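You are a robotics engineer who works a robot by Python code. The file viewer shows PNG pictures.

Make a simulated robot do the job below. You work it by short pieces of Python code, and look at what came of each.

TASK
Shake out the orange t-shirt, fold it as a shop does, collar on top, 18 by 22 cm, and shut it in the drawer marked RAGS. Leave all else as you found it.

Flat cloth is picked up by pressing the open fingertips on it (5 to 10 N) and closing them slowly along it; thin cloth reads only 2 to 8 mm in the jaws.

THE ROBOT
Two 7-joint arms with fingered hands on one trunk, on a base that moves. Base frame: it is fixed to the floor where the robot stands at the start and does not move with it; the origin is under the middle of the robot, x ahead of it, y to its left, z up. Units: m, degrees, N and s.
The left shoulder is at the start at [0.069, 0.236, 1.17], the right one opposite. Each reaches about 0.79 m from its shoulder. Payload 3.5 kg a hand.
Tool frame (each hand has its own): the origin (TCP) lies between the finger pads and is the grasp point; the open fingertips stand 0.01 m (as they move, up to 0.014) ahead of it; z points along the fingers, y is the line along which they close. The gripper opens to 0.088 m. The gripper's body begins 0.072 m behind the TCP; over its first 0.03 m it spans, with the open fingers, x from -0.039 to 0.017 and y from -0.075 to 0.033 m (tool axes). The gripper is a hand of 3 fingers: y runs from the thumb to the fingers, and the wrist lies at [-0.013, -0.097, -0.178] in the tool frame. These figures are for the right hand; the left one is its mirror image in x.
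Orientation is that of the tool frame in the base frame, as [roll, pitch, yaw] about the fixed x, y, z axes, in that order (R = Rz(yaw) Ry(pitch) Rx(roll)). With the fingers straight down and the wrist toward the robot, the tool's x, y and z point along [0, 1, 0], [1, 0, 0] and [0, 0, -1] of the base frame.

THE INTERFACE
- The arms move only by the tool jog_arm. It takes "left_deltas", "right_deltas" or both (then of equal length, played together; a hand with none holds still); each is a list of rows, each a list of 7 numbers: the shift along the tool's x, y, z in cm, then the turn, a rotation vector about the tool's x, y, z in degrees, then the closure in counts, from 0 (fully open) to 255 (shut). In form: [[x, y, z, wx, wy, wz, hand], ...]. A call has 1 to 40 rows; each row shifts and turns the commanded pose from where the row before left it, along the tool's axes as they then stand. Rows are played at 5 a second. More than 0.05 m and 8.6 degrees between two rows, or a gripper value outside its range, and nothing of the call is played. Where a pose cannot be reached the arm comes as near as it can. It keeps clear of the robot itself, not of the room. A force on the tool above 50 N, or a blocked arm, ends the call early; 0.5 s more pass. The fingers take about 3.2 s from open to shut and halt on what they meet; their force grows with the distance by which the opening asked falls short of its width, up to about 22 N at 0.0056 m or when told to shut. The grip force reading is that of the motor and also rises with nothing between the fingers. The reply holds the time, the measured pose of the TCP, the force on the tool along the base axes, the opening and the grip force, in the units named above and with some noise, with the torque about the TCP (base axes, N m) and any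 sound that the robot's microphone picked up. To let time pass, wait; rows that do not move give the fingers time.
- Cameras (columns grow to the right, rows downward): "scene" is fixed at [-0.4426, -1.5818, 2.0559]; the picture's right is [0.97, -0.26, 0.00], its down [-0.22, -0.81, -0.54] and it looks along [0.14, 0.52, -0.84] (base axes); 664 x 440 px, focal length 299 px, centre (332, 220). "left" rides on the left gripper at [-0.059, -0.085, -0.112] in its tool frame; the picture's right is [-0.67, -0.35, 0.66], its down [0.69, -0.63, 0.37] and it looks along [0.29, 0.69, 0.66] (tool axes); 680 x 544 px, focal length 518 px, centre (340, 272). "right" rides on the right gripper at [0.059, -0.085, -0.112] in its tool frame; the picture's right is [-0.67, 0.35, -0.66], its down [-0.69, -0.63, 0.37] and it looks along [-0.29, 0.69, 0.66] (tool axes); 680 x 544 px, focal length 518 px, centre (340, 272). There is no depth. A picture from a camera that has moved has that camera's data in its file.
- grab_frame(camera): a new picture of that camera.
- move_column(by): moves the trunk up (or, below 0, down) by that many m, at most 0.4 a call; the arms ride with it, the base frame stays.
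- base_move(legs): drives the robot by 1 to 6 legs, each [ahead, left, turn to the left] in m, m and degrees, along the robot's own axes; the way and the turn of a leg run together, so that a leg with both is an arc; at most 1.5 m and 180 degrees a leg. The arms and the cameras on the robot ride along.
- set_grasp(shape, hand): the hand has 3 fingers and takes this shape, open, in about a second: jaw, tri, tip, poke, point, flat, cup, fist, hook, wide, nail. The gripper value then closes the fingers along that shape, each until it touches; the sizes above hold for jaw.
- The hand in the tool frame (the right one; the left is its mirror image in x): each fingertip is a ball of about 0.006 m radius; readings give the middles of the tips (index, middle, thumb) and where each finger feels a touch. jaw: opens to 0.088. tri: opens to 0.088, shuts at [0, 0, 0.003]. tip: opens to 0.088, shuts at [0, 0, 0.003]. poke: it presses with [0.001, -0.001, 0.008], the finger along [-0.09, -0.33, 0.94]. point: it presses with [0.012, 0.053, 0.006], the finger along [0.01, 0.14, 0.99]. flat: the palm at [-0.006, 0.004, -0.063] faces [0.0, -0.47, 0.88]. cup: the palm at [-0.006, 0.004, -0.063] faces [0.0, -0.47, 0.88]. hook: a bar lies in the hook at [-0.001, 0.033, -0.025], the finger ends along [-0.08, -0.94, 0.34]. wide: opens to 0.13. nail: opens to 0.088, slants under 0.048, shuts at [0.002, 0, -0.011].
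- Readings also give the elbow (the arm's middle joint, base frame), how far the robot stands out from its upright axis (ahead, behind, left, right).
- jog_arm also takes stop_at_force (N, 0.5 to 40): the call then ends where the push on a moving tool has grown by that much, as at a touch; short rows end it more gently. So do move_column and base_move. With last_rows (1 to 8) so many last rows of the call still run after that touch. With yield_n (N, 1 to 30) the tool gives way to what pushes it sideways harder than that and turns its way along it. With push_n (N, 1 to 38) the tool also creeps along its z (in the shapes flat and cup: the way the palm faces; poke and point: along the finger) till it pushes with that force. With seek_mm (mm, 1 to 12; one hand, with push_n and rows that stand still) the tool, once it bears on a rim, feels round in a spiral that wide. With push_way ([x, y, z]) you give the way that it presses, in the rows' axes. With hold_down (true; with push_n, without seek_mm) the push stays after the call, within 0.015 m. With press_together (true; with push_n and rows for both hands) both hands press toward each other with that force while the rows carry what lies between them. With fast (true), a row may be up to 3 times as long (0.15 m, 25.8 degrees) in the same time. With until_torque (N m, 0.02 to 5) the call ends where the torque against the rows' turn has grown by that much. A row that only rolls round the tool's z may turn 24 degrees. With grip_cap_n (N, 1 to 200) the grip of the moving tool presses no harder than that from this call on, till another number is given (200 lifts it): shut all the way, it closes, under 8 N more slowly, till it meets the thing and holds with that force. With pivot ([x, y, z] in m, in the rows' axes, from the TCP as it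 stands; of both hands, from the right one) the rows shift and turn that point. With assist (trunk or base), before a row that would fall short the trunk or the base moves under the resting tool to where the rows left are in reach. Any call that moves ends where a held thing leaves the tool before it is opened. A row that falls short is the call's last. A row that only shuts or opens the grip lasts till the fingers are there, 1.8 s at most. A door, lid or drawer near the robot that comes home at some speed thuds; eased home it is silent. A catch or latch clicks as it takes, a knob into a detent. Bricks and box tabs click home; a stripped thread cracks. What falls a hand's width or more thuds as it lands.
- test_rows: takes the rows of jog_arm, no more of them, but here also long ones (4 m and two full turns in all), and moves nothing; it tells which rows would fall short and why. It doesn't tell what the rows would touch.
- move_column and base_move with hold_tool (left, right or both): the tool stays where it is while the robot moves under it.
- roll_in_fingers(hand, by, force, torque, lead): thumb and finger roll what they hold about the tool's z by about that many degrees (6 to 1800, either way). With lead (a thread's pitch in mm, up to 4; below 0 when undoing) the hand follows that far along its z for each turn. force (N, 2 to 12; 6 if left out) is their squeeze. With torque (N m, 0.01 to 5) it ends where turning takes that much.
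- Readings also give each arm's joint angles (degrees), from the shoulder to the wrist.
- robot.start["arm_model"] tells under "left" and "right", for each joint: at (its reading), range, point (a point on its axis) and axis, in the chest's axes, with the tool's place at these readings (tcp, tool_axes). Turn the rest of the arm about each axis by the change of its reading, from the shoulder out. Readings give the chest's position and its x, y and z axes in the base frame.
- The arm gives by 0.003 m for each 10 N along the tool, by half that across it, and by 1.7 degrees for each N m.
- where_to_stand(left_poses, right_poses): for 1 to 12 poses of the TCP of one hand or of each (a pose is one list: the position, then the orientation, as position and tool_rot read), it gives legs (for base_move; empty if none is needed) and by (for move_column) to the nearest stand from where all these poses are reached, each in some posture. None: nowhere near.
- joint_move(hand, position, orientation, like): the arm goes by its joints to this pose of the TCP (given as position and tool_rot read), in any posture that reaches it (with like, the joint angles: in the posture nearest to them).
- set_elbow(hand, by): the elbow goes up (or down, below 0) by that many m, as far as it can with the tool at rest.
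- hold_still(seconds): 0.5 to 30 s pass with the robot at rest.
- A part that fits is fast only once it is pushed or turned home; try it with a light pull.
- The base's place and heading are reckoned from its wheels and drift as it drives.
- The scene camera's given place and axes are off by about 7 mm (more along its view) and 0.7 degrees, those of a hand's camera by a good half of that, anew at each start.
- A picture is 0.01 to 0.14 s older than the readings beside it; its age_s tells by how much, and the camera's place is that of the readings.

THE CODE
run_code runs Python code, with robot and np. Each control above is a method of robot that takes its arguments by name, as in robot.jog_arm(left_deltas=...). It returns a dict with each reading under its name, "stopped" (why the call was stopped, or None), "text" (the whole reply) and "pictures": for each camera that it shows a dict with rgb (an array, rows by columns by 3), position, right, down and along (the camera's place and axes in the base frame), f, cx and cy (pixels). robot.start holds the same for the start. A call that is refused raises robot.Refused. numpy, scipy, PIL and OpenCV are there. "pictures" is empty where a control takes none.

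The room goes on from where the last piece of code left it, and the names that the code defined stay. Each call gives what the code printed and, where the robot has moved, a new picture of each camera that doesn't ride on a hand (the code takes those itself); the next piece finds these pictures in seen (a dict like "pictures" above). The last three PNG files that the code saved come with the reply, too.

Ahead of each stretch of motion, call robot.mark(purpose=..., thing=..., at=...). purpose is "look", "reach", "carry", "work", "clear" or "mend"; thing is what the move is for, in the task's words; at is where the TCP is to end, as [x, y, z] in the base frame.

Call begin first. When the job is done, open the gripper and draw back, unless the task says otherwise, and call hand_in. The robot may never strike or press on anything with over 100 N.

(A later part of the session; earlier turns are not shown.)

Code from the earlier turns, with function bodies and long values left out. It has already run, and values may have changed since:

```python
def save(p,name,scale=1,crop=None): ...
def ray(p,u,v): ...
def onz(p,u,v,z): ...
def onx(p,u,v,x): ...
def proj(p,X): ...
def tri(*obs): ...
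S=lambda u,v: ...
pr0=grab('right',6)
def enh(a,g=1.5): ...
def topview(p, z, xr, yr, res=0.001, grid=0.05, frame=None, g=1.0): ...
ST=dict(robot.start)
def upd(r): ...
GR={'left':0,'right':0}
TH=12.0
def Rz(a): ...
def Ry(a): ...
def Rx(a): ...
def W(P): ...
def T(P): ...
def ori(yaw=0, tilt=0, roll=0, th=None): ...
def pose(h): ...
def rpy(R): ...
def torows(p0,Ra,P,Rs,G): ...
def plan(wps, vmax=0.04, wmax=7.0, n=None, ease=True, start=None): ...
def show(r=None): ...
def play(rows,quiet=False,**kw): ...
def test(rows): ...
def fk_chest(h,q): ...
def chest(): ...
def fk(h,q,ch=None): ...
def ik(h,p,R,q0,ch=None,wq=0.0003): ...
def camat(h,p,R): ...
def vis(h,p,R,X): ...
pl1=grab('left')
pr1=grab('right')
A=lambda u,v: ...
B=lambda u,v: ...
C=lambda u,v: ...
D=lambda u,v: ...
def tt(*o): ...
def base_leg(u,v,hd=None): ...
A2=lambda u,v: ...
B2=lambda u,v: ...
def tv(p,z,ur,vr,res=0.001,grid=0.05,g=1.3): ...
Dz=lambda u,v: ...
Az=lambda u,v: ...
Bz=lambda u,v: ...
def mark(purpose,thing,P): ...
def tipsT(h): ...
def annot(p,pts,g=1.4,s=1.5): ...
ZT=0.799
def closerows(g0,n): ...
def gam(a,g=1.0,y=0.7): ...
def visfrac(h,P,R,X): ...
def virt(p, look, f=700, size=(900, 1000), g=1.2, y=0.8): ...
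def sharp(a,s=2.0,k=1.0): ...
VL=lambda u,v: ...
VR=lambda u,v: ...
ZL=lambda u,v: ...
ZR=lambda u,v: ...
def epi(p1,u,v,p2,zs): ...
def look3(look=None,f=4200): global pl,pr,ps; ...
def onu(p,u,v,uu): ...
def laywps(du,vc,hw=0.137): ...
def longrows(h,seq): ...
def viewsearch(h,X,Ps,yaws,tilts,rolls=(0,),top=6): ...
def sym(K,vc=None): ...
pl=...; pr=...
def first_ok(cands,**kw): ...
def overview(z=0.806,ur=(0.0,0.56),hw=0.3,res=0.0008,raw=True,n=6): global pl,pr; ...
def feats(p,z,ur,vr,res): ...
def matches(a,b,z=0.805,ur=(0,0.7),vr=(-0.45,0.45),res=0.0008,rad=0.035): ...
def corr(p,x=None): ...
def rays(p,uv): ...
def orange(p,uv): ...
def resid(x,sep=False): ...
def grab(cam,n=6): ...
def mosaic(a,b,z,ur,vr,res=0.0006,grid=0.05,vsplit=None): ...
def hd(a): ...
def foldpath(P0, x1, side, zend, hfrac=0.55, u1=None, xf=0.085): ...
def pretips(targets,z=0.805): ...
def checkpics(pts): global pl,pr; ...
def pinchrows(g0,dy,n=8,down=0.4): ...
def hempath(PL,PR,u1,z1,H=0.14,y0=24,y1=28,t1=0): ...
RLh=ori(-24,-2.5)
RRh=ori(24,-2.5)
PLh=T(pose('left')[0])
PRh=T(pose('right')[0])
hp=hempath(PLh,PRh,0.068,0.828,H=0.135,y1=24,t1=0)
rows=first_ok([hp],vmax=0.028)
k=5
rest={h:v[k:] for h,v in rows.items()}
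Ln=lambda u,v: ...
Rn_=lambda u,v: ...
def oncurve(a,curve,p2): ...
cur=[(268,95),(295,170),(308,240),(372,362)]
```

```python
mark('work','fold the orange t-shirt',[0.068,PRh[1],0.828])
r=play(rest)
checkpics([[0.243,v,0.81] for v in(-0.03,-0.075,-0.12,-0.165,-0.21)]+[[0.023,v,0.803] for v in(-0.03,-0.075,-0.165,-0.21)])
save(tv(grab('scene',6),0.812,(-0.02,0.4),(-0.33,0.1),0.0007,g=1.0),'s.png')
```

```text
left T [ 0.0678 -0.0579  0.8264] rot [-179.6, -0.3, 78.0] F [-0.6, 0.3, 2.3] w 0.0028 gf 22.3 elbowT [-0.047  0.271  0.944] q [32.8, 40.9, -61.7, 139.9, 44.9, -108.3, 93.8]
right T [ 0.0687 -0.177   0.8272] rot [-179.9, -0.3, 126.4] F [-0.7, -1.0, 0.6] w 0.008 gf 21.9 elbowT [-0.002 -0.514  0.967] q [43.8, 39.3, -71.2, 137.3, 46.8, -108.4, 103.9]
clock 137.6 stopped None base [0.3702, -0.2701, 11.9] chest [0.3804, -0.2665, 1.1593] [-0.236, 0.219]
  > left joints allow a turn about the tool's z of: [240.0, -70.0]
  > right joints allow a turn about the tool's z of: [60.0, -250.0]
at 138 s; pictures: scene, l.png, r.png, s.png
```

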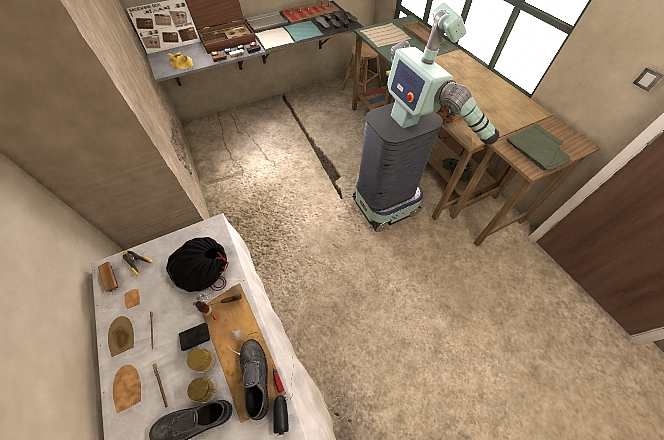

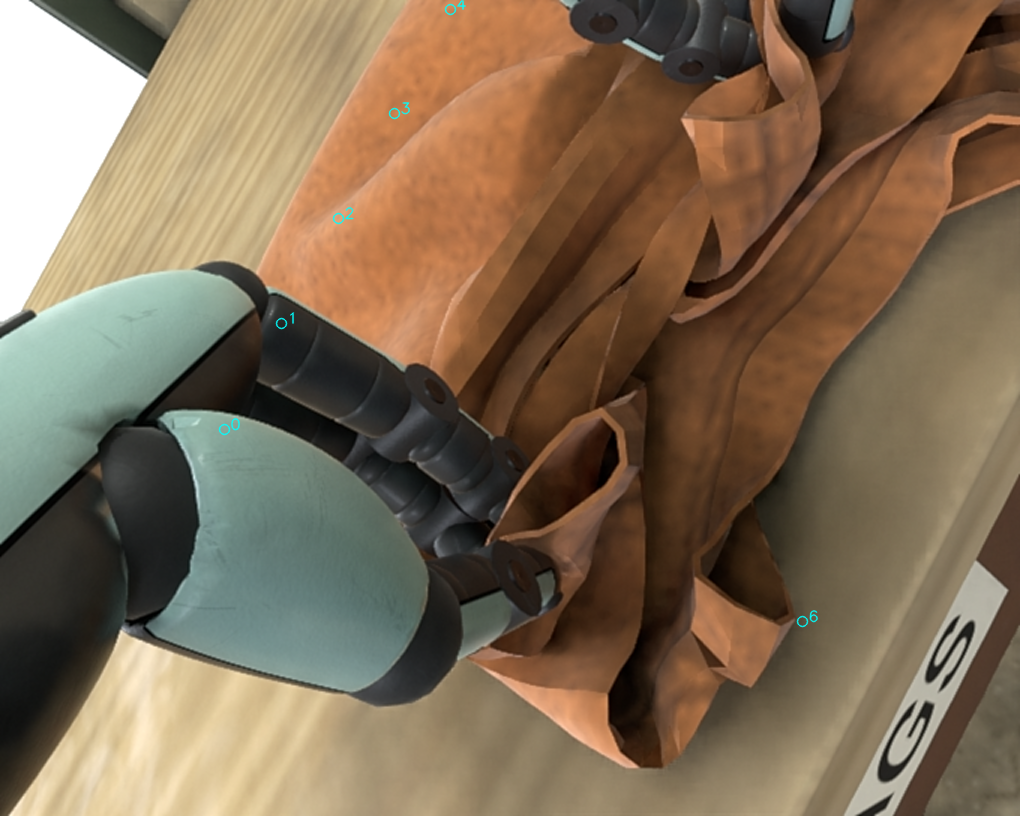

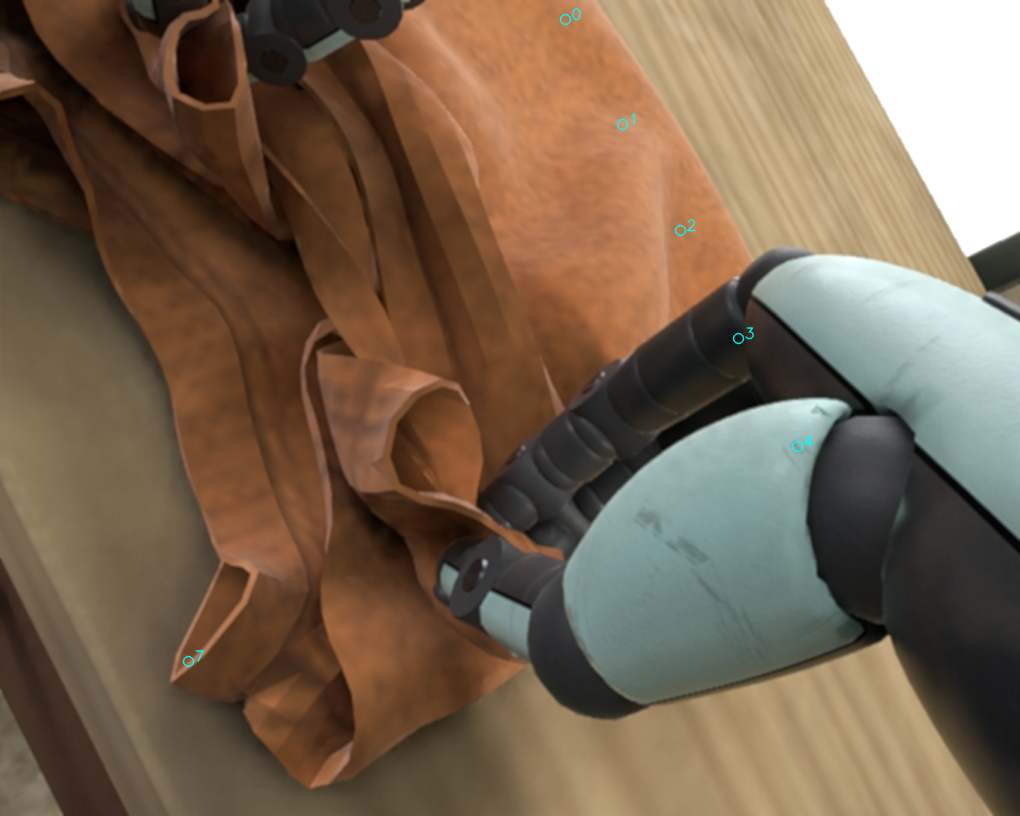

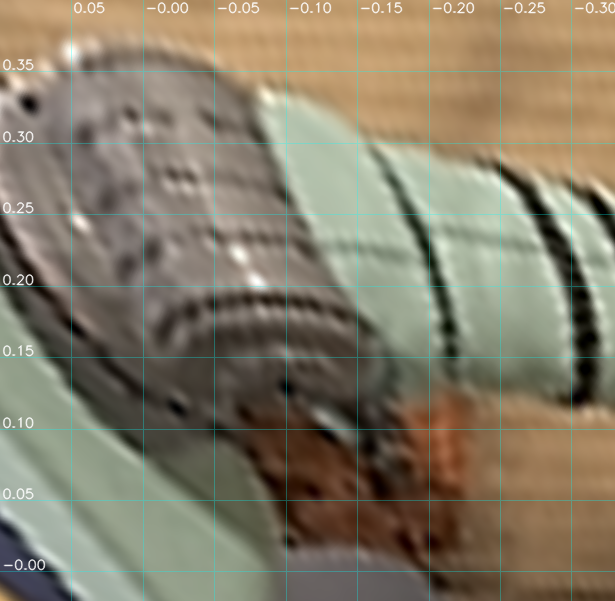

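```python
pl=grab('left',8); pr=grab('right',8)
m=matches(pl,pr,0.822,(0.08,0.32),(-0.24,0.0),0.0005,0.05)
X=np.array([T(x[2]) for x in m]); print(len(X))
for u0 in np.arange(0.08,0.3,0.02):
    s=X[(X[:,0]>=u0)&(X[:,0]<u0+0.02)] if len(X) else []
    if len(s): print(round(u0,2),len(s),np.percentile(s[:,2],[10,50,90]).round(3))
def tangent(p,u,v,r):
    o,d=ray(p,u,v); o=T(o); d=d@Rz(TH); dd=np.array([d[0],d[2]]); dd/=np.linalg.norm(dd); n=np.array([-dd[1],dd[0]]); 
    if n[1]<0:n=-n
    uc=o[0]+(-r-n[1]*(ZT+r-o[2]))/n[0]; return round(uc+r,3), round(float(o[1]+d[1]*(uc-o[0])/d[0]),3)
for r_ in (0.01,0.013,0.016): print(r_,[tangent(pl,u/1.5,v/1.5,r_) for u,v in[(408,0),(325,150),(260,272)]],[tangent(pr,u/1.5,v/1.5,r_) for u,v in[(595,0),(685,135),(750,255)]])
print([T(onz(pl,u/1.5,v/1.5,0.805)).round(3) for u,v in[(790,625),(750,685),(660,768),(830,370)]],[T(onz(pr,u/1.5,v/1.5,0.805)).round(3) for u,v in[(172,683),(312,787),(165,380)]])
```

```text
19
0.08 13 [0.825 0.83  0.842]
0.12 2 [0.83  0.836 0.842]
0.14 1 [0.864 0.864 0.864]
0.16 1 [0.841 0.841 0.841]
0.2 1 [0.839 0.839 0.839]
0.01 [(np.float64(0.269), -0.208), (np.float64(0.271), -0.142), (np.float64(0.27), -0.088)] [(np.float64(0.261), -0.029), (np.float64(0.275), -0.087), (np.float64(0.275), -0.139)]
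0.013 [(np.float64(0.256), -0.201), (np.float64(0.258), -0.139), (np.float64(0.257), -0.088)] [(np.float64(0.249), -0.036), (np.float64(0.263), -0.091), (np.float64(0.262), -0.14)]
0.016 [(np.float64(0.243), -0.194), (np.float64(0.245), -0.135), (np.float64(0.245), -0.088)] [(np.float64(0.237), -0.043), (np.float64(0.25), -0.094), (np.float64(0.25), -0.141)]
[array([ 0.024, -0.074,  0.805]), array([ 0.025, -0.061,  0.805]), array([ 0.033, -0.04 ,  0.805]), array([ 0.039, -0.118,  0.805])] [array([ 0.019, -0.167,  0.805]), array([ 0.031, -0.193,  0.805]), array([ 0.041, -0.119,  0.805])]
at 138 s; pictures: none, as the robot has not moved
```

```python
PL=T(pose('left')[0]); PR=T(pose('right')[0])
wp={'left':[(W([0.06,PL[1]+0.001,0.831]),ori(-25,-1),255),(W([0.051,PL[1]+0.002,0.826]),ori(-26,-2),255)],'right':[(W([0.061,PR[1],0.831]),ori(25,-1),255),(W([0.052,PR[1],0.826]),ori(26,-2),255)]}
rows=first_ok([wp],vmax=0.01,ease=False)
if rows:
    mark('work','fold the orange t-shirt',[0.052,PR[1],0.826]); r=play(rows,quiet=True)
    mark('clear','orange t-shirt',[0.10,-0.24,1.0])
    r=play({'left_deltas':[[0,0,0,0,0,0,195]],'right_deltas':[[0,0,0,0,0,0,195]]},quiet=True)
    rows=first_ok([sym([(0.052,0.06,0.868,32,-9,185),(u-0.02,0.085,0.93,y,-18,170),(u,0.12,1.01,y,-24,160)],-0.116) for u,y in((0.09,38),(0.11,40),(0.13,42))],vmax=0.04)
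    if rows:
        r=play(rows); overview(0.815,(0,0.36),0.16,0.0005)
```

```text
0 2 every row is in reach

0 7 every row is in reach

left T [0.0904 0.0034 1.0101] rot [-156.0, 0.1, 64.0] F [0.0, 0.4, -0.3] w 0.0311 gf 0.0 elbowT [0.053 0.297 1.131] q [70.4, 58.0, -43.9, 135.1, 126.4, -121.4, 91.6]
right T [ 0.0903 -0.2357  1.0103] rot [-156.1, 0.0, 140.2] F [0.1, -2.9, 0.8] w 0.0311 gf 0.1 elbowT [ 0.071 -0.536  1.149] q [77.5, 54.6, -51.4, 133.1, 123.5, -116.8, 92.9]
clock 141.5 stopped None base [0.3702, -0.2701, 11.9] chest [0.3815, -0.2662, 1.1595] [-0.236, 0.219]
  > left joints allow a turn about the tool's z of: [80.0, -110.0]
  > right joints allow a turn about the tool's z of: [110.0, -80.0]
at 141 s; pictures: scene, t.png, l.png, r.png
```

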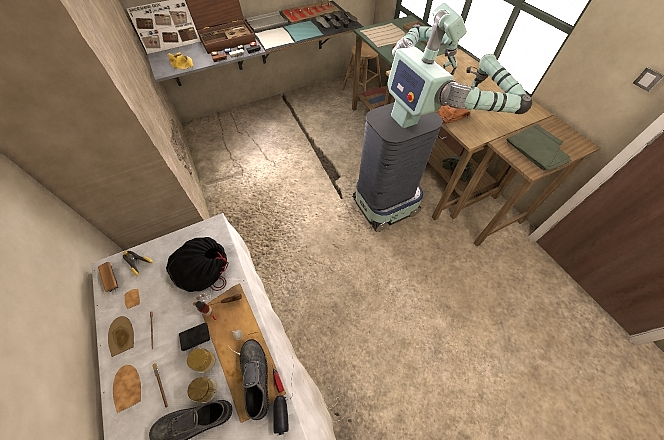

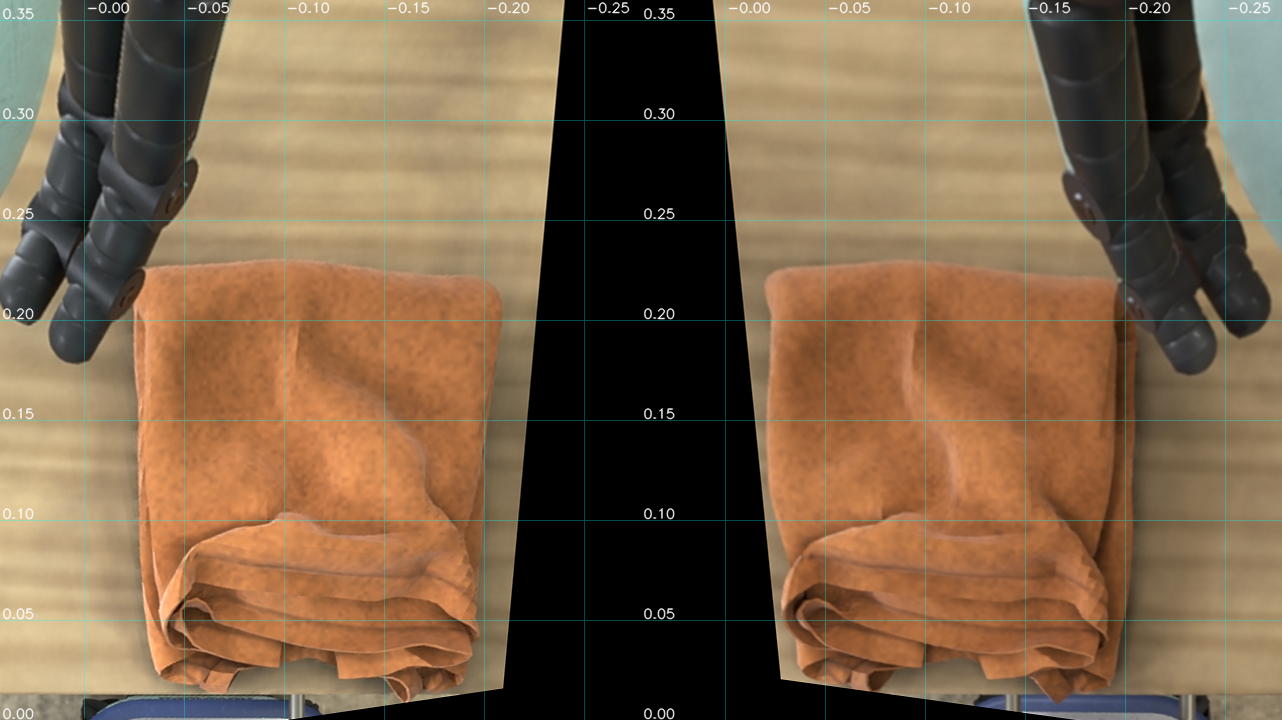

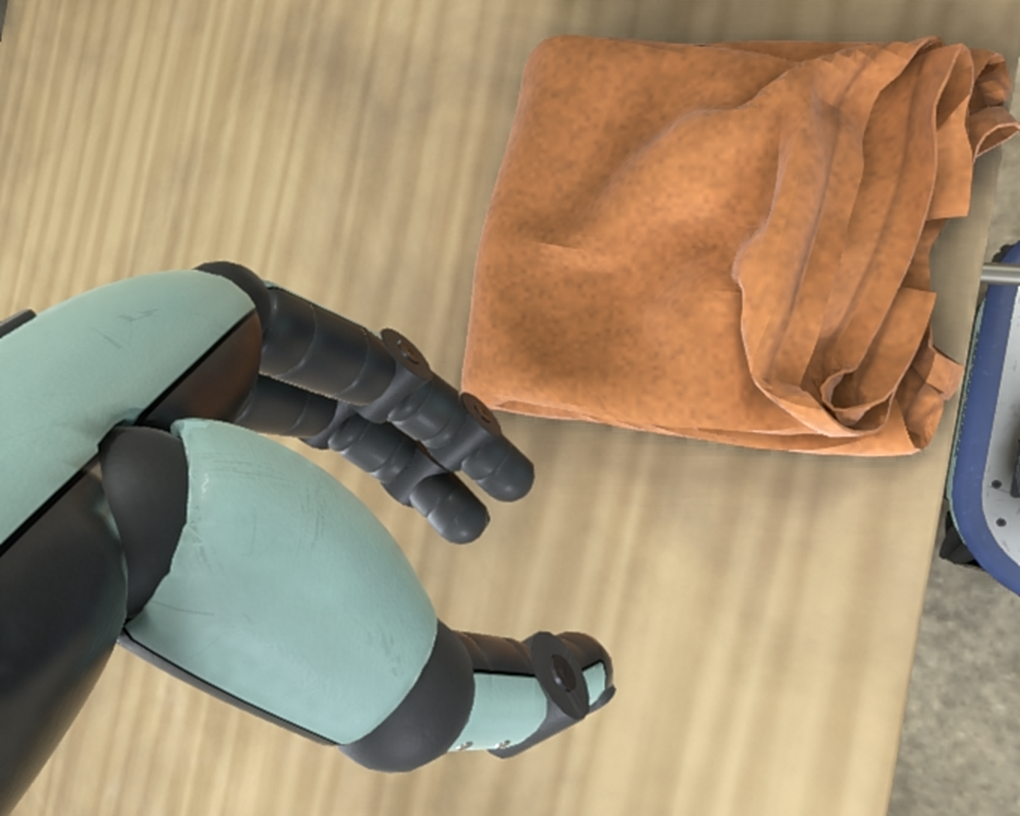

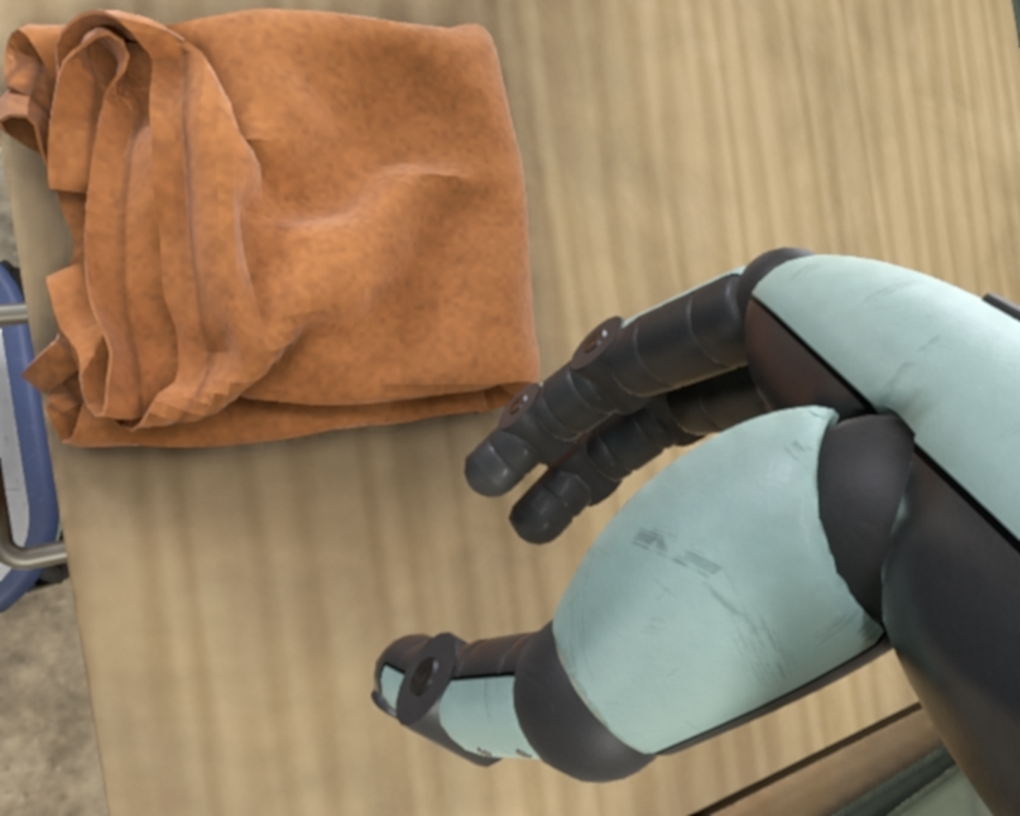

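```python
plP,prP=pl,pr
m=matches(plP,prP,0.822,(0.0,0.26),(-0.22,-0.02),0.0004,0.03)
X=np.array([T(x[2]) for x in m]); print(len(X))
for u0 in np.arange(0.02,0.24,0.02):
    s=X[(X[:,0]>=u0)&(X[:,0]<u0+0.02)]
    if len(s): print(round(u0,2),len(s),np.percentile(s[:,2],[10,50,90]).round(3))
cl1,cr0,cr1=corr(pl1),corr(pr0),corr(pr1)
A=lambda u,v:(cl1,u/1.5,v/1.5); B=lambda u,v:(cr1,u/1.5,v/1.5); C=lambda u,v:(cr0,u/1.5,v/1.5)
print('handle L foot',tt(A(788,157),C(174,217))); print('handle R foot',tt(A(785,57),C(360,348)))
print('handle L',tt(A(833,141),C(141,266))); print('handle R',tt(A(829,42),C(335,397)))
print('gap bottom',tt(A(816,345),B(256,578)),'gap top',tt(A(781,310),B(303,557)))
print('edge',[T(onz(*C(u,v),ZT)).round(3) for u,v in[(30,0),(520,365)]])
print('panel', [onu(*C(u,v),0.025) for u,v in[(510,502),(600,470),(0,168)]], 'under edge',[onu(*C(u,v),0.012) for u,v in[(0,17),(300,245)]])
print('posts now',[T(onz(prP,u/1.5,v/1.5,0.73)).round(3) for u,v in[(0,314),(28,313),(15,557),(62,552)]],[T(onz(plP,u/1.5,v/1.5,0.73)).round(3) for u,v in[(985,271),(1020,274)]])
```

```text
189
0.02 22 [0.814 0.815 0.825]
0.04 38 [0.817 0.819 0.826]
0.06 16 [0.815 0.827 0.837]
0.08 16 [0.837 0.84  0.847]
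0.1 22 [0.831 0.836 0.846]
0.12 20 [0.827 0.834 0.844]
0.14 18 [0.826 0.83  0.842]
0.16 23 [0.826 0.829 0.836]
0.18 8 [0.831 0.832 0.836]
0.2 5 [0.835 0.835 0.854]
handle L foot (array([ 0.0208, -0.1241,  0.7298]), [0.0002, 0.0002])
handle R foot (array([ 0.0204, -0.2334,  0.7305]), [0.0003, 0.0003])
handle L (array([-0.0134, -0.1254,  0.7275]), [0.0012, 0.0012])
handle R (array([-0.0144, -0.2326,  0.7266]), [0.0017, 0.0017])
gap bottom (array([0.0209, 0.029 , 0.6881]), [0.0005, 0.0005]) gap top (array([0.0241, 0.0279, 0.7484]), [0.002, 0.002])
edge [array([ 0.008, -0.045,  0.799]), array([ 0.015, -0.291,  0.799])]
panel [array([ 0.025, -0.383,  0.685]), array([ 0.025, -0.389,  0.762]), array([ 0.025, -0.05 ,  0.68 ])] under edge [array([ 0.012, -0.036,  0.778]), array([ 0.012, -0.173,  0.776])]
posts now [array([-0.002, -0.127,  0.73 ]), array([ 0.009, -0.127,  0.73 ]), array([-0.011, -0.236,  0.73 ]), array([ 0.007, -0.238,  0.73 ])] [array([ 0.008, -0.127,  0.73 ]), array([-0.006, -0.127,  0.73 ])]
at 141 s; pictures: none, as the robot has not moved
```

```python
leg=base_leg(-0.68,0.05); print(leg)
mark('reach','drawer marked RAGS',[-0.34,-0.055,1.01])
r=upd(robot.base_move(legs=[leg])); print(r['stopped'],T([*ST['robot x, y, heading'][:2],0]),ST['robot x, y, heading'])
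mark('reach','drawer marked RAGS',[-0.34,-0.055,0.91])
r=upd(robot.move_column(by=-0.10)); show(r)
HB=np.array([-0.016,-0.182,0.729]); RH=ori(0,58); zt=(Rz(-TH)@RH)[:,2]
pre=HB-0.07*zt
app={'right':[(W([-0.22,-0.15,0.86]),ori(18,15),150),(W(pre),RH,140)]}
rows=first_ok([app],vmax=0.04)
Rs=[(T(w[0]),w[1]) for w in app['right']]+[(HB+0.008*zt,RH)]+[(HB+0.008*zt-[d,0,0],RH) for d in(0.1,0.2,0.25,0.3,0.33)]
print(robot.test_rows(right_deltas=longrows('right',Rs))['text'])
overview(0.815,(-0.05,0.36),0.25,0.0007)
```

```text
[-0.4326, 0.1811, 0.1]
None [-0.68948409  0.05474818  0.        ] [-0.1008, -0.1798, 11.8]
left T [-0.3547  0.1899  0.9122] rot [-156.0, -0.1, 64.3] F [-1.2, 0.0, 0.4] w 0.0311 gf 0.1 elbowT [-0.37   0.496  1.13 ] q [103.7, 73.3, -68.6, 144.3, 122.5, -94.2, 86.2]
right T [-0.3537 -0.0499  0.9115] rot [-156.0, 0.2, 140.5] F [-0.9, -1.2, 0.7] w 0.0311 gf 0.0 elbowT [-0.346 -0.355  1.144] q [110.0, 66.6, -74.5, 141.8, 120.5, -91.5, 89.6]
clock 146.5 stopped None base [-0.1008, -0.1798, 11.8] chest [-0.0506, -0.1692, 1.0516] [-0.136, 0.318]
0 16 right hand would fall short: row 5 (row 5: joint 4, 6 at its end (1 is at the shoulder); short by 0.026 m and 7.0 degrees; another posture of the arm reaches the last pose; with assist the robot looks for a place from which the rows are in reach)

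right hand would fall short: row 1 (row 1: joint 4, 6 at its end (1 is at the shoulder); short by 0.086 m and 23.0 degrees; another posture of the arm reaches the last pose; with assist the robot looks for a place from which the rows are in reach)
right fingertips at the last pose, as now bent (base frame): [[0.304, -0.329, 0.74], [0.307, -0.343, 0.74], [0.282, -0.339, 0.702]]
at 146 s; pictures: scene, t.png, l.png, r.png
```

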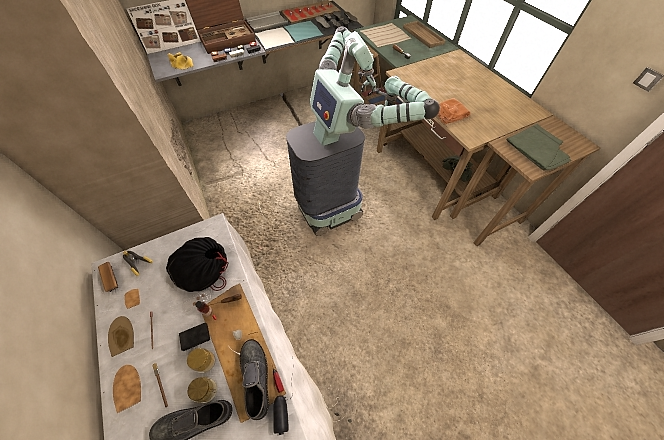

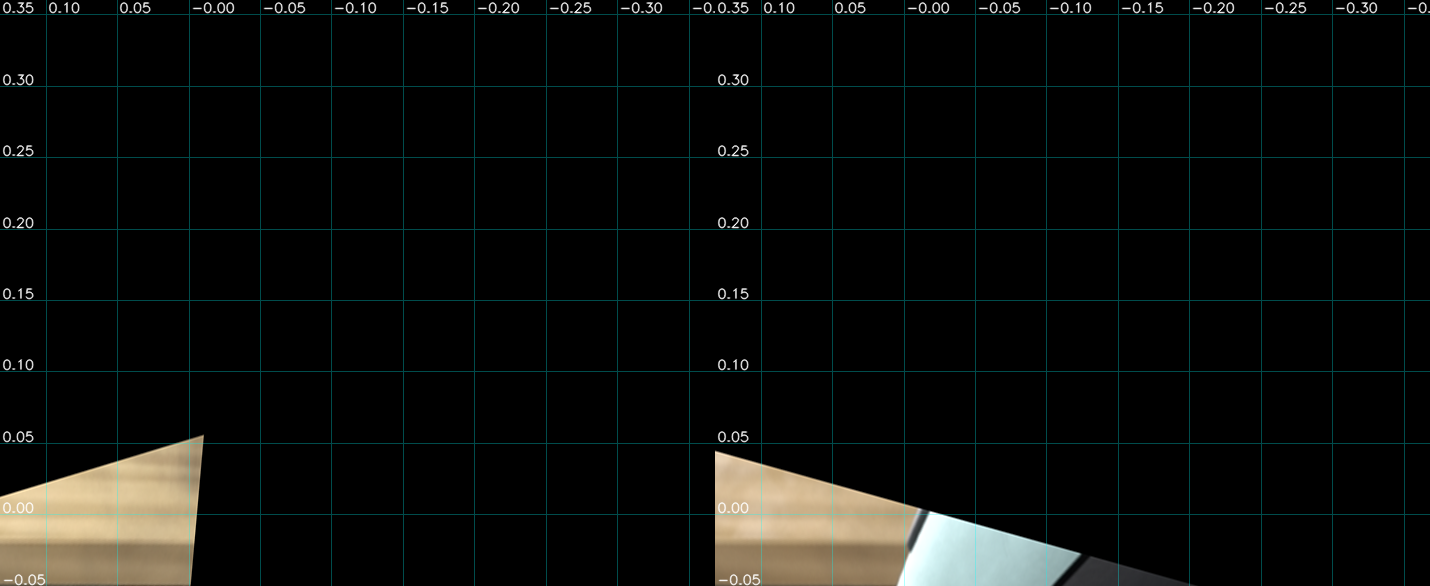

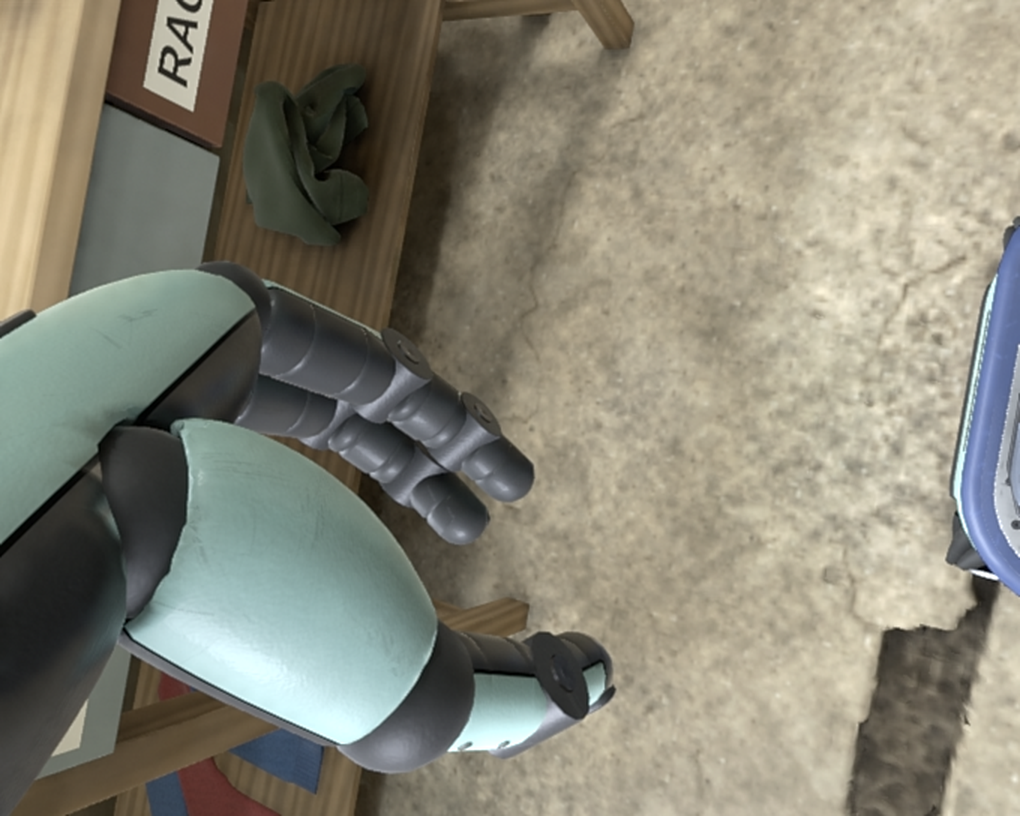

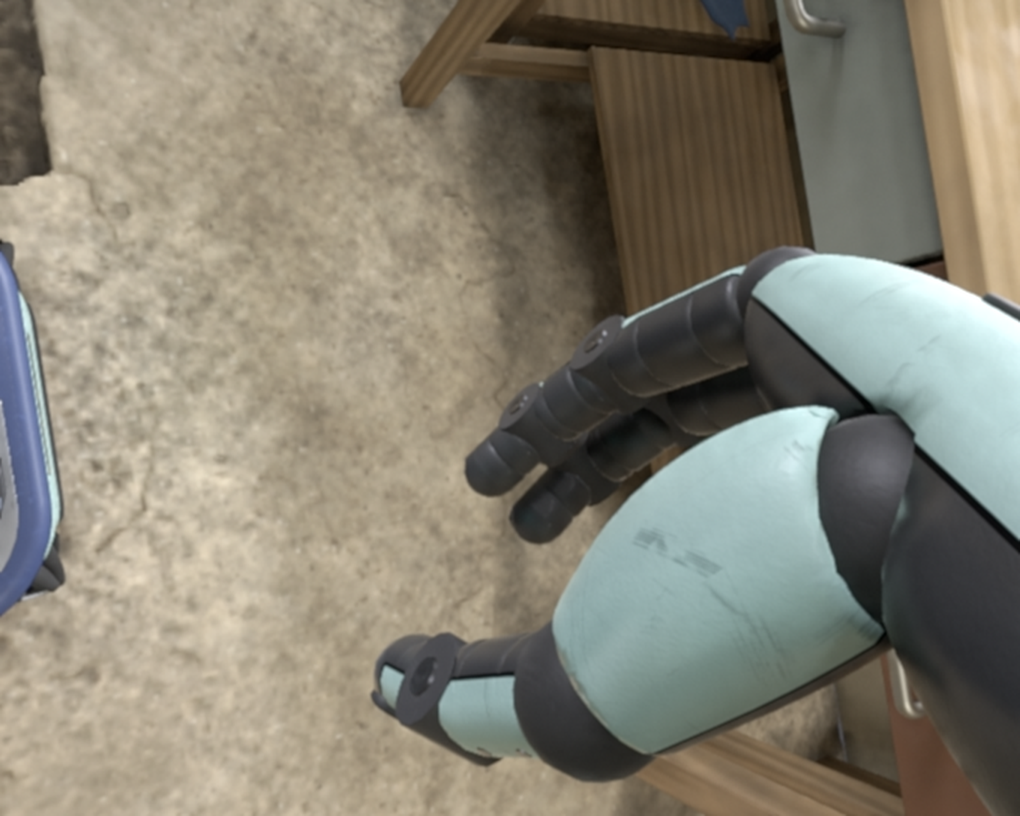

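```python
print(ST['chest axes'],ST['stands out'])
cands=[{'right':[(W([-0.22,-0.11,0.875]),ori(30,-8),150),(W([-0.13,-0.16,0.82]),ori(12,26),145),(W(pre),RH,140)]},
       {'right':[(W([-0.18,-0.11,0.88]),ori(30,-10),150),(W([-0.11,-0.16,0.83]),ori(12,26),145),(W(pre),RH,140)]}]
rows=first_ok(cands,vmax=0.04)
if rows:
    pull=plan({'right':[(W(HB+0.008*zt),RH,140),(W(HB+0.008*zt-[0.33,0,0]),RH,140)]},start={'right':(W(pre),RH,140)},vmax=0.045)
    test({'right_deltas':rows['right_deltas']+pull['right_deltas']})
    mark('reach','handle of the drawer marked RAGS',pre)
    r=play(rows)
    pr=grab('right'); save(annot(pr,[[-0.016,-0.127,0.729],HB,[-0.016,-0.237,0.729],[0.021,-0.127,0.729],[0.012,-0.15,0.799],[0.012,-0.1,0.799]],1.1),'r.png')
```

```text
[[0.9428, 0.2013, -0.2657], [-0.2089, 0.9779, -0.0002], [0.2598, 0.0557, 0.9641]] [0.42, 0.26, 0.5, 0.47]
0 17 every row is in reach

37 rows: every row is in reach
right fingertips at the last pose, as now bent (base frame): [[0.304, -0.329, 0.74], [0.307, -0.343, 0.74], [0.282, -0.339, 0.702]]
left T [-0.3534  0.1891  0.9107] rot [-155.8, 0.0, 64.3] F [-2.2, 0.1, 0.0] w 0.0311 gf 0.0 elbowT [-0.37   0.496  1.129] q [103.4, 73.1, -68.7, 144.1, 122.3, -94.2, 86.2]
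right T [-0.0744 -0.1818  0.7638] rot [122.1, -0.2, 102.2] F [-4.9, -2.9, 2.8] w 0.0388 gf 0.1 elbowT [-0.456 -0.399  0.877] q [39.4, 55.5, -55.5, 103.9, -37.5, -67.4, 131.7]
clock 150.4 stopped None base [-0.1008, -0.1798, 11.8] chest [-0.0497, -0.1695, 1.0516] [-0.136, 0.318]
  > right joints allow a turn about the tool's z of: [130.0, -280.0]
at 150 s; pictures: scene, r.png
```

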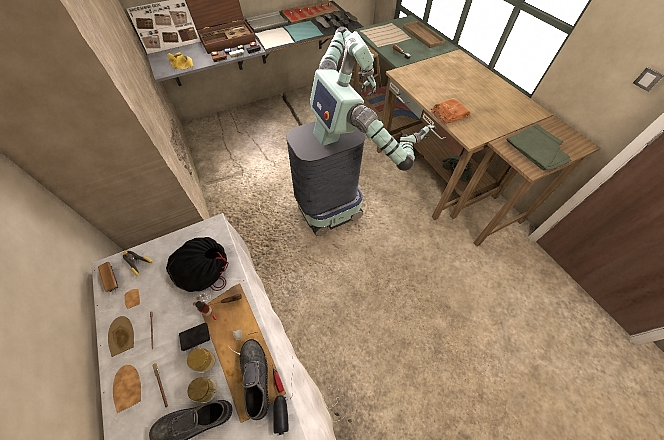

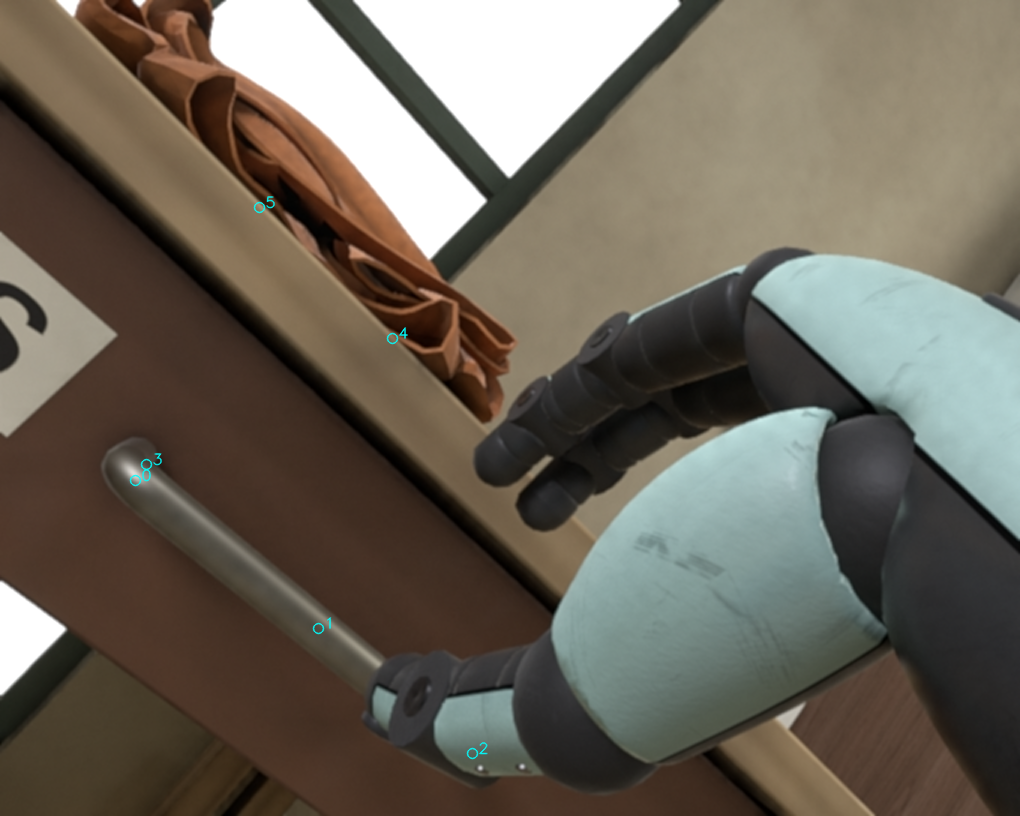

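```python
pl=grab('left',3); print([T(onz(pl,u/1.5,v/1.5,ZT)).round(3) for u,v in[(97,0),(30,310)]])
G=HB+0.009*zt+[0,0.003,0.001]
mark('reach','handle of the drawer marked RAGS',G)
r=play(plan({'right':[(W(G-0.02*zt),RH,150)]},vmax=0.025,ease=False),quiet=True)
r=play(plan({'right':[(W(G),RH,150)]},vmax=0.007,ease=False),stop_at_force=8,quiet=True); print(r['stopped'])
r=play({'right_deltas':[[0,0,0,0,0,0,255]]*2})
pr=grab('right',3); save(gam(pr['rgb'],1.2,0.85),'r.png',1.3)
```

```text
[array([-0.009, -0.012,  0.799]), array([0.002, 0.154, 0.799])]
None
left T [-0.3525  0.1885  0.9105] rot [-155.8, 0.0, 64.3] F [-2.3, -0.3, 0.2] w 0.0311 gf 0.1 elbowT [-0.37   0.496  1.129] q [103.5, 73.2, -68.7, 144.3, 122.4, -94.2, 86.4]
right T [-0.0081 -0.179   0.7244] rot [121.5, 0.1, 102.1] F [-6.1, -6.0, -1.9] w 0.0 gf 22.0 elbowT [-0.417 -0.355  0.862] q [47.1, 46.1, -58.7, 81.8, -46.5, -59.9, 140.3]
clock 155.4 stopped None base [-0.1008, -0.1798, 11.8] chest [-0.0475, -0.1698, 1.0515] [-0.136, 0.318]
  > left_mean force: [-2.44, -0.11, 0.13]
  > right_mean force: [-5.2, -5.22, 3.89]
  > right_touch: [[0.004, 0.0063, -0.0098], -, [0.0009, -0.0062, -0.0138]]
  > right joints allow a turn about the tool's z of: [140.0, -140.0]
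at 155 s; pictures: scene, r.png
```

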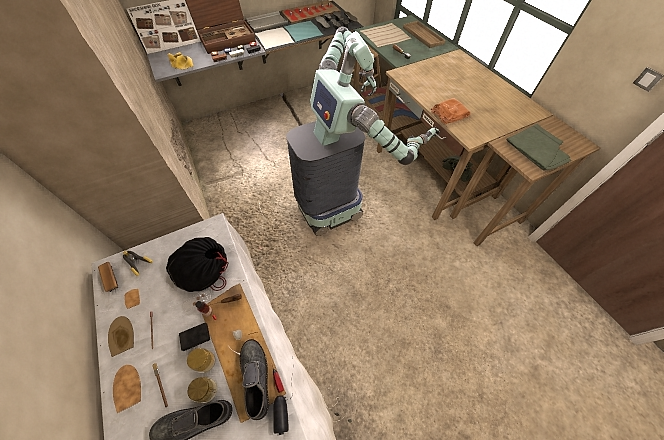

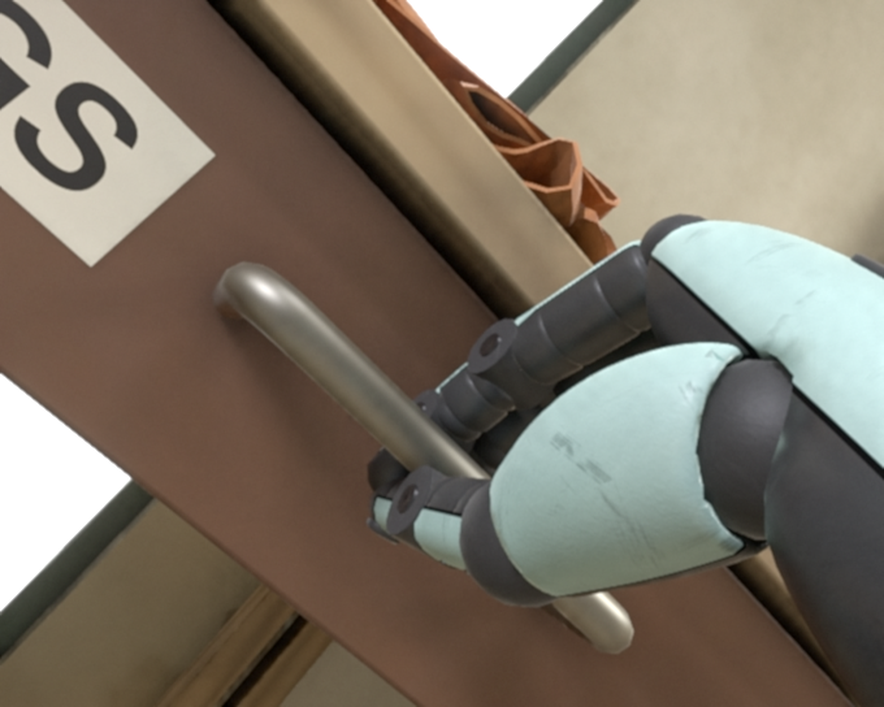

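```python
def slide(h,d,n):
    p,R=pose(h); v=R.T@(Rz(TH)@np.array(d))*100/n; return {h+'_deltas':[[*np.round(v,4).tolist(),0,0,0,GR[h]]]*n}
mark('work','drawer marked RAGS',[-0.31,-0.179,0.724])
r=play(slide('right',[-0.025,0,0],5),stop_at_force=22,yield_n=8)
if not r['stopped']:
    r=play(slide('right',[-0.14,0,0],8),yield_n=8)
pr=grab('right',3); pl=grab('left',3); save(gam(pr['rgb'],1.2,0.85),'r.png',1.3); save(gam(pl['rgb'],1.2,0.85),'l.png',1.3); save(grab('scene',4),'s.png',6,(380,60,520,190))
```

```text
left T [-0.3519  0.1886  0.9101] rot [-155.7, 0.0, 64.3] F [-2.3, -0.2, 0.2] w 0.0311 gf 0.0 elbowT [-0.37   0.496  1.13 ] q [103.6, 73.2, -68.6, 144.5, 122.4, -94.2, 86.6]
right T [-0.0286 -0.1794  0.7244] rot [121.7, 0.0, 101.9] F [9.2, -1.7, -4.2] w 0.0 gf 21.2 elbowT [-0.431 -0.365  0.859] q [43.8, 47.8, -57.4, 87.3, -45.7, -62.1, 138.4]
clock 156.8 stopped None base [-0.1008, -0.1797, 11.8] chest [-0.0457, -0.1694, 1.0515] [-0.136, 0.318]
  > right_touch: [[0.0065, 0.0064, -0.0098], -, [0.0011, -0.0031, -0.0031]]
  > right joints allow a turn about the tool's z of: [130.0, -140.0]
left T [-0.3522  0.1886  0.9102] rot [-155.7, 0.0, 64.3] F [-2.1, -0.5, 0.3] w 0.0311 gf 0.0 elbowT [-0.37   0.496  1.129] q [103.5, 73.2, -68.7, 144.4, 122.3, -94.2, 86.4]
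right T [-0.1683 -0.1793  0.7243] rot [121.6, 0.1, 101.9] F [9.5, 0.0, -2.8] w 0.0 gf 22.4 elbowT [-0.527 -0.408  0.849] q [23.1, 54.3, -53.8, 112.5, -49.3, -73.8, 134.1]
clock 158.8 stopped None base [-0.1008, -0.1797, 11.8] chest [-0.0467, -0.1696, 1.0516] [-0.136, 0.318]
  > right_touch: [[0.0072, 0.0072, -0.0102], -, [0.0011, -0.003, -0.0033]]
  > right joints allow a turn about the tool's z of: [110.0, -320.0]
at 159 s; pictures: scene, r.png, l.png, s.png
```

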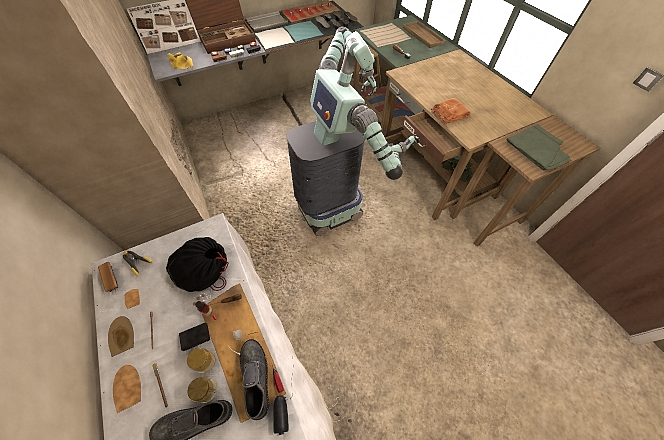

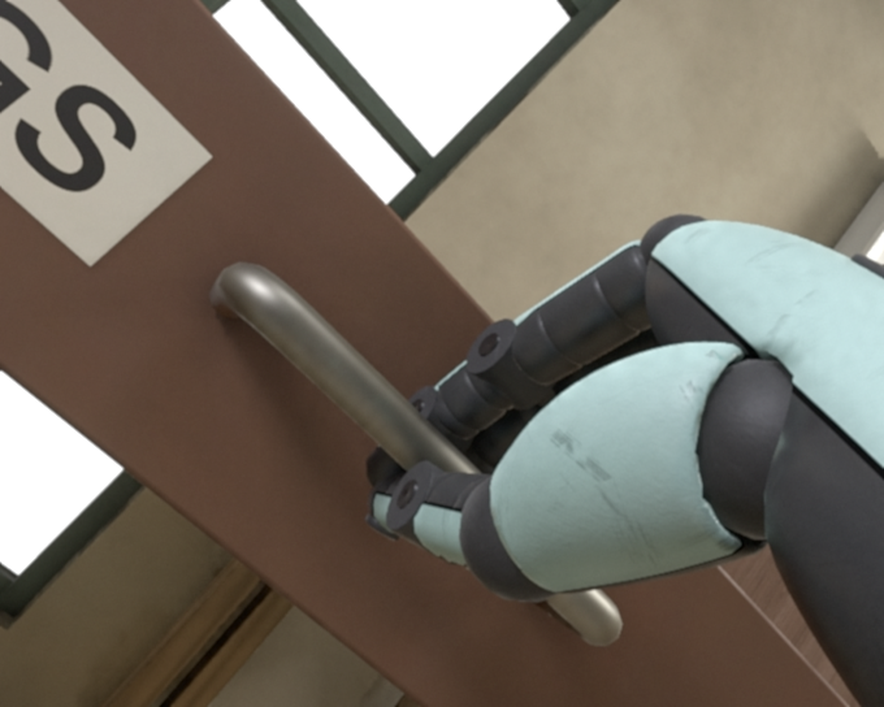

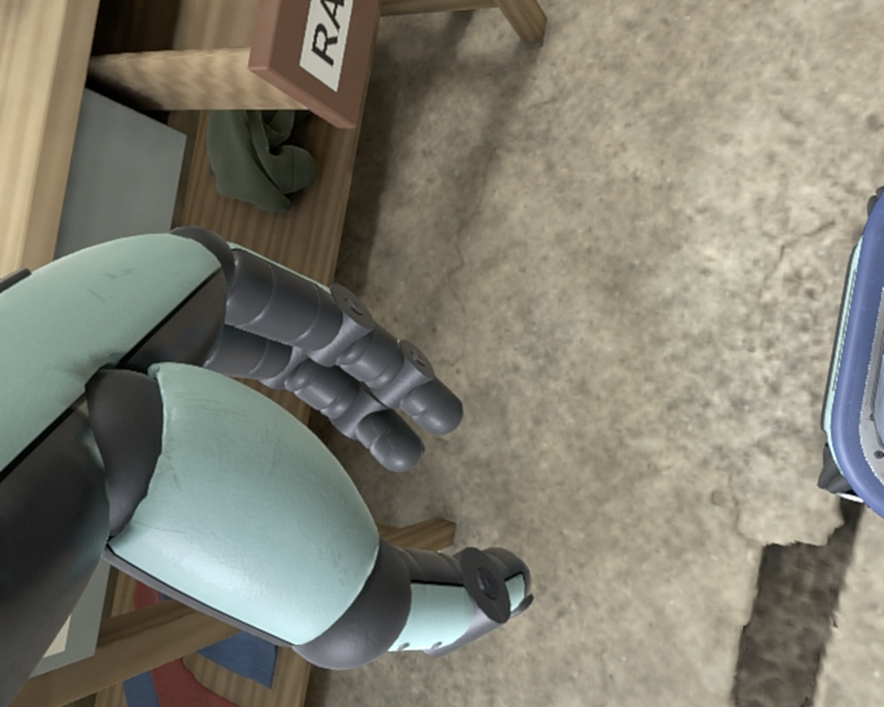

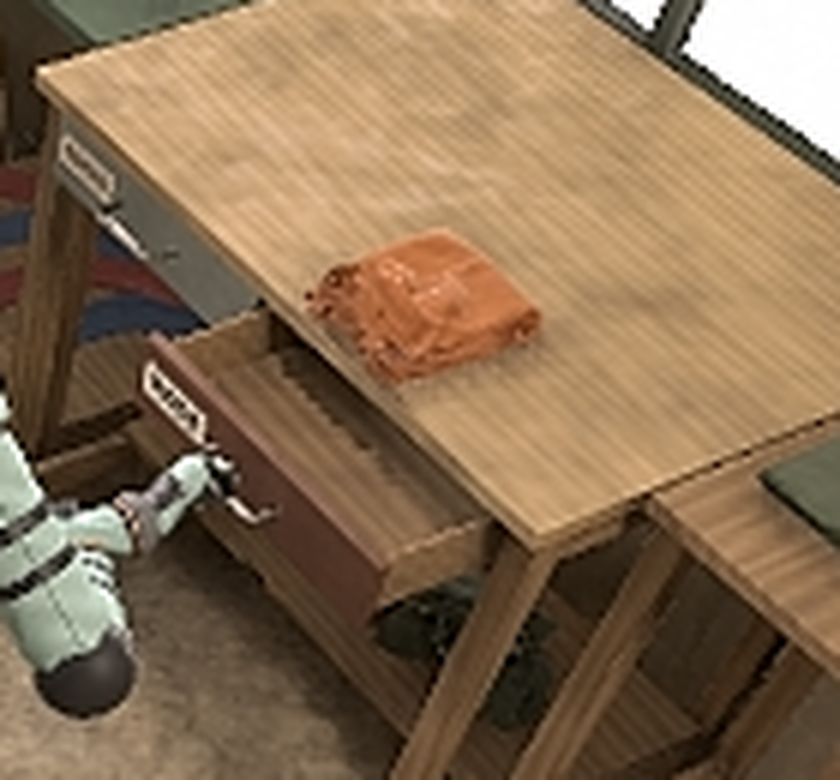

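```python
rows=slide('right',[-0.15,0,0],15); r=test(rows)
r=play(rows,stop_at_force=12,yield_n=8)
pl=grab('left',3); save(gam(pl['rgb'],1.2,0.85),'l.png',1.3); ps=grab('scene',6); save(ps,'s.png',6,(340,60,520,210))
```

```text
15 rows: every row is in reach
right fingertips at the last pose, as now bent (base frame): [[0.308, -0.326, 0.727], [0.307, -0.339, 0.725], [0.305, -0.331, 0.723]]
left T [-0.3523  0.1887  0.9101] rot [-155.7, 0.0, 64.3] F [-2.0, -0.5, 0.3] w 0.0311 gf 0.1 elbowT [-0.37   0.496  1.129] q [103.4, 73.2, -68.7, 144.2, 122.3, -94.2, 86.3]
right T [-0.3173 -0.1793  0.7245] rot [121.2, 0.4, 101.7] F [10.9, -1.2, -4.8] w 0.0 gf 21.7 elbowT [-0.63  -0.426  0.861] q [1.0, 57.3, -56.7, 126.5, -64.8, -84.7, 137.8]
clock 165.2 stopped None base [-0.1008, -0.1798, 11.8] chest [-0.0475, -0.1697, 1.0516] [-0.136, 0.318]
  > right_touch: [[0.0071, 0.0053, -0.01], -, [0.0007, -0.0038, -0.0038]]
  > right joints allow a turn about the tool's z of: [120.0, -110.0]
at 165 s; pictures: scene, l.png, s.png
```

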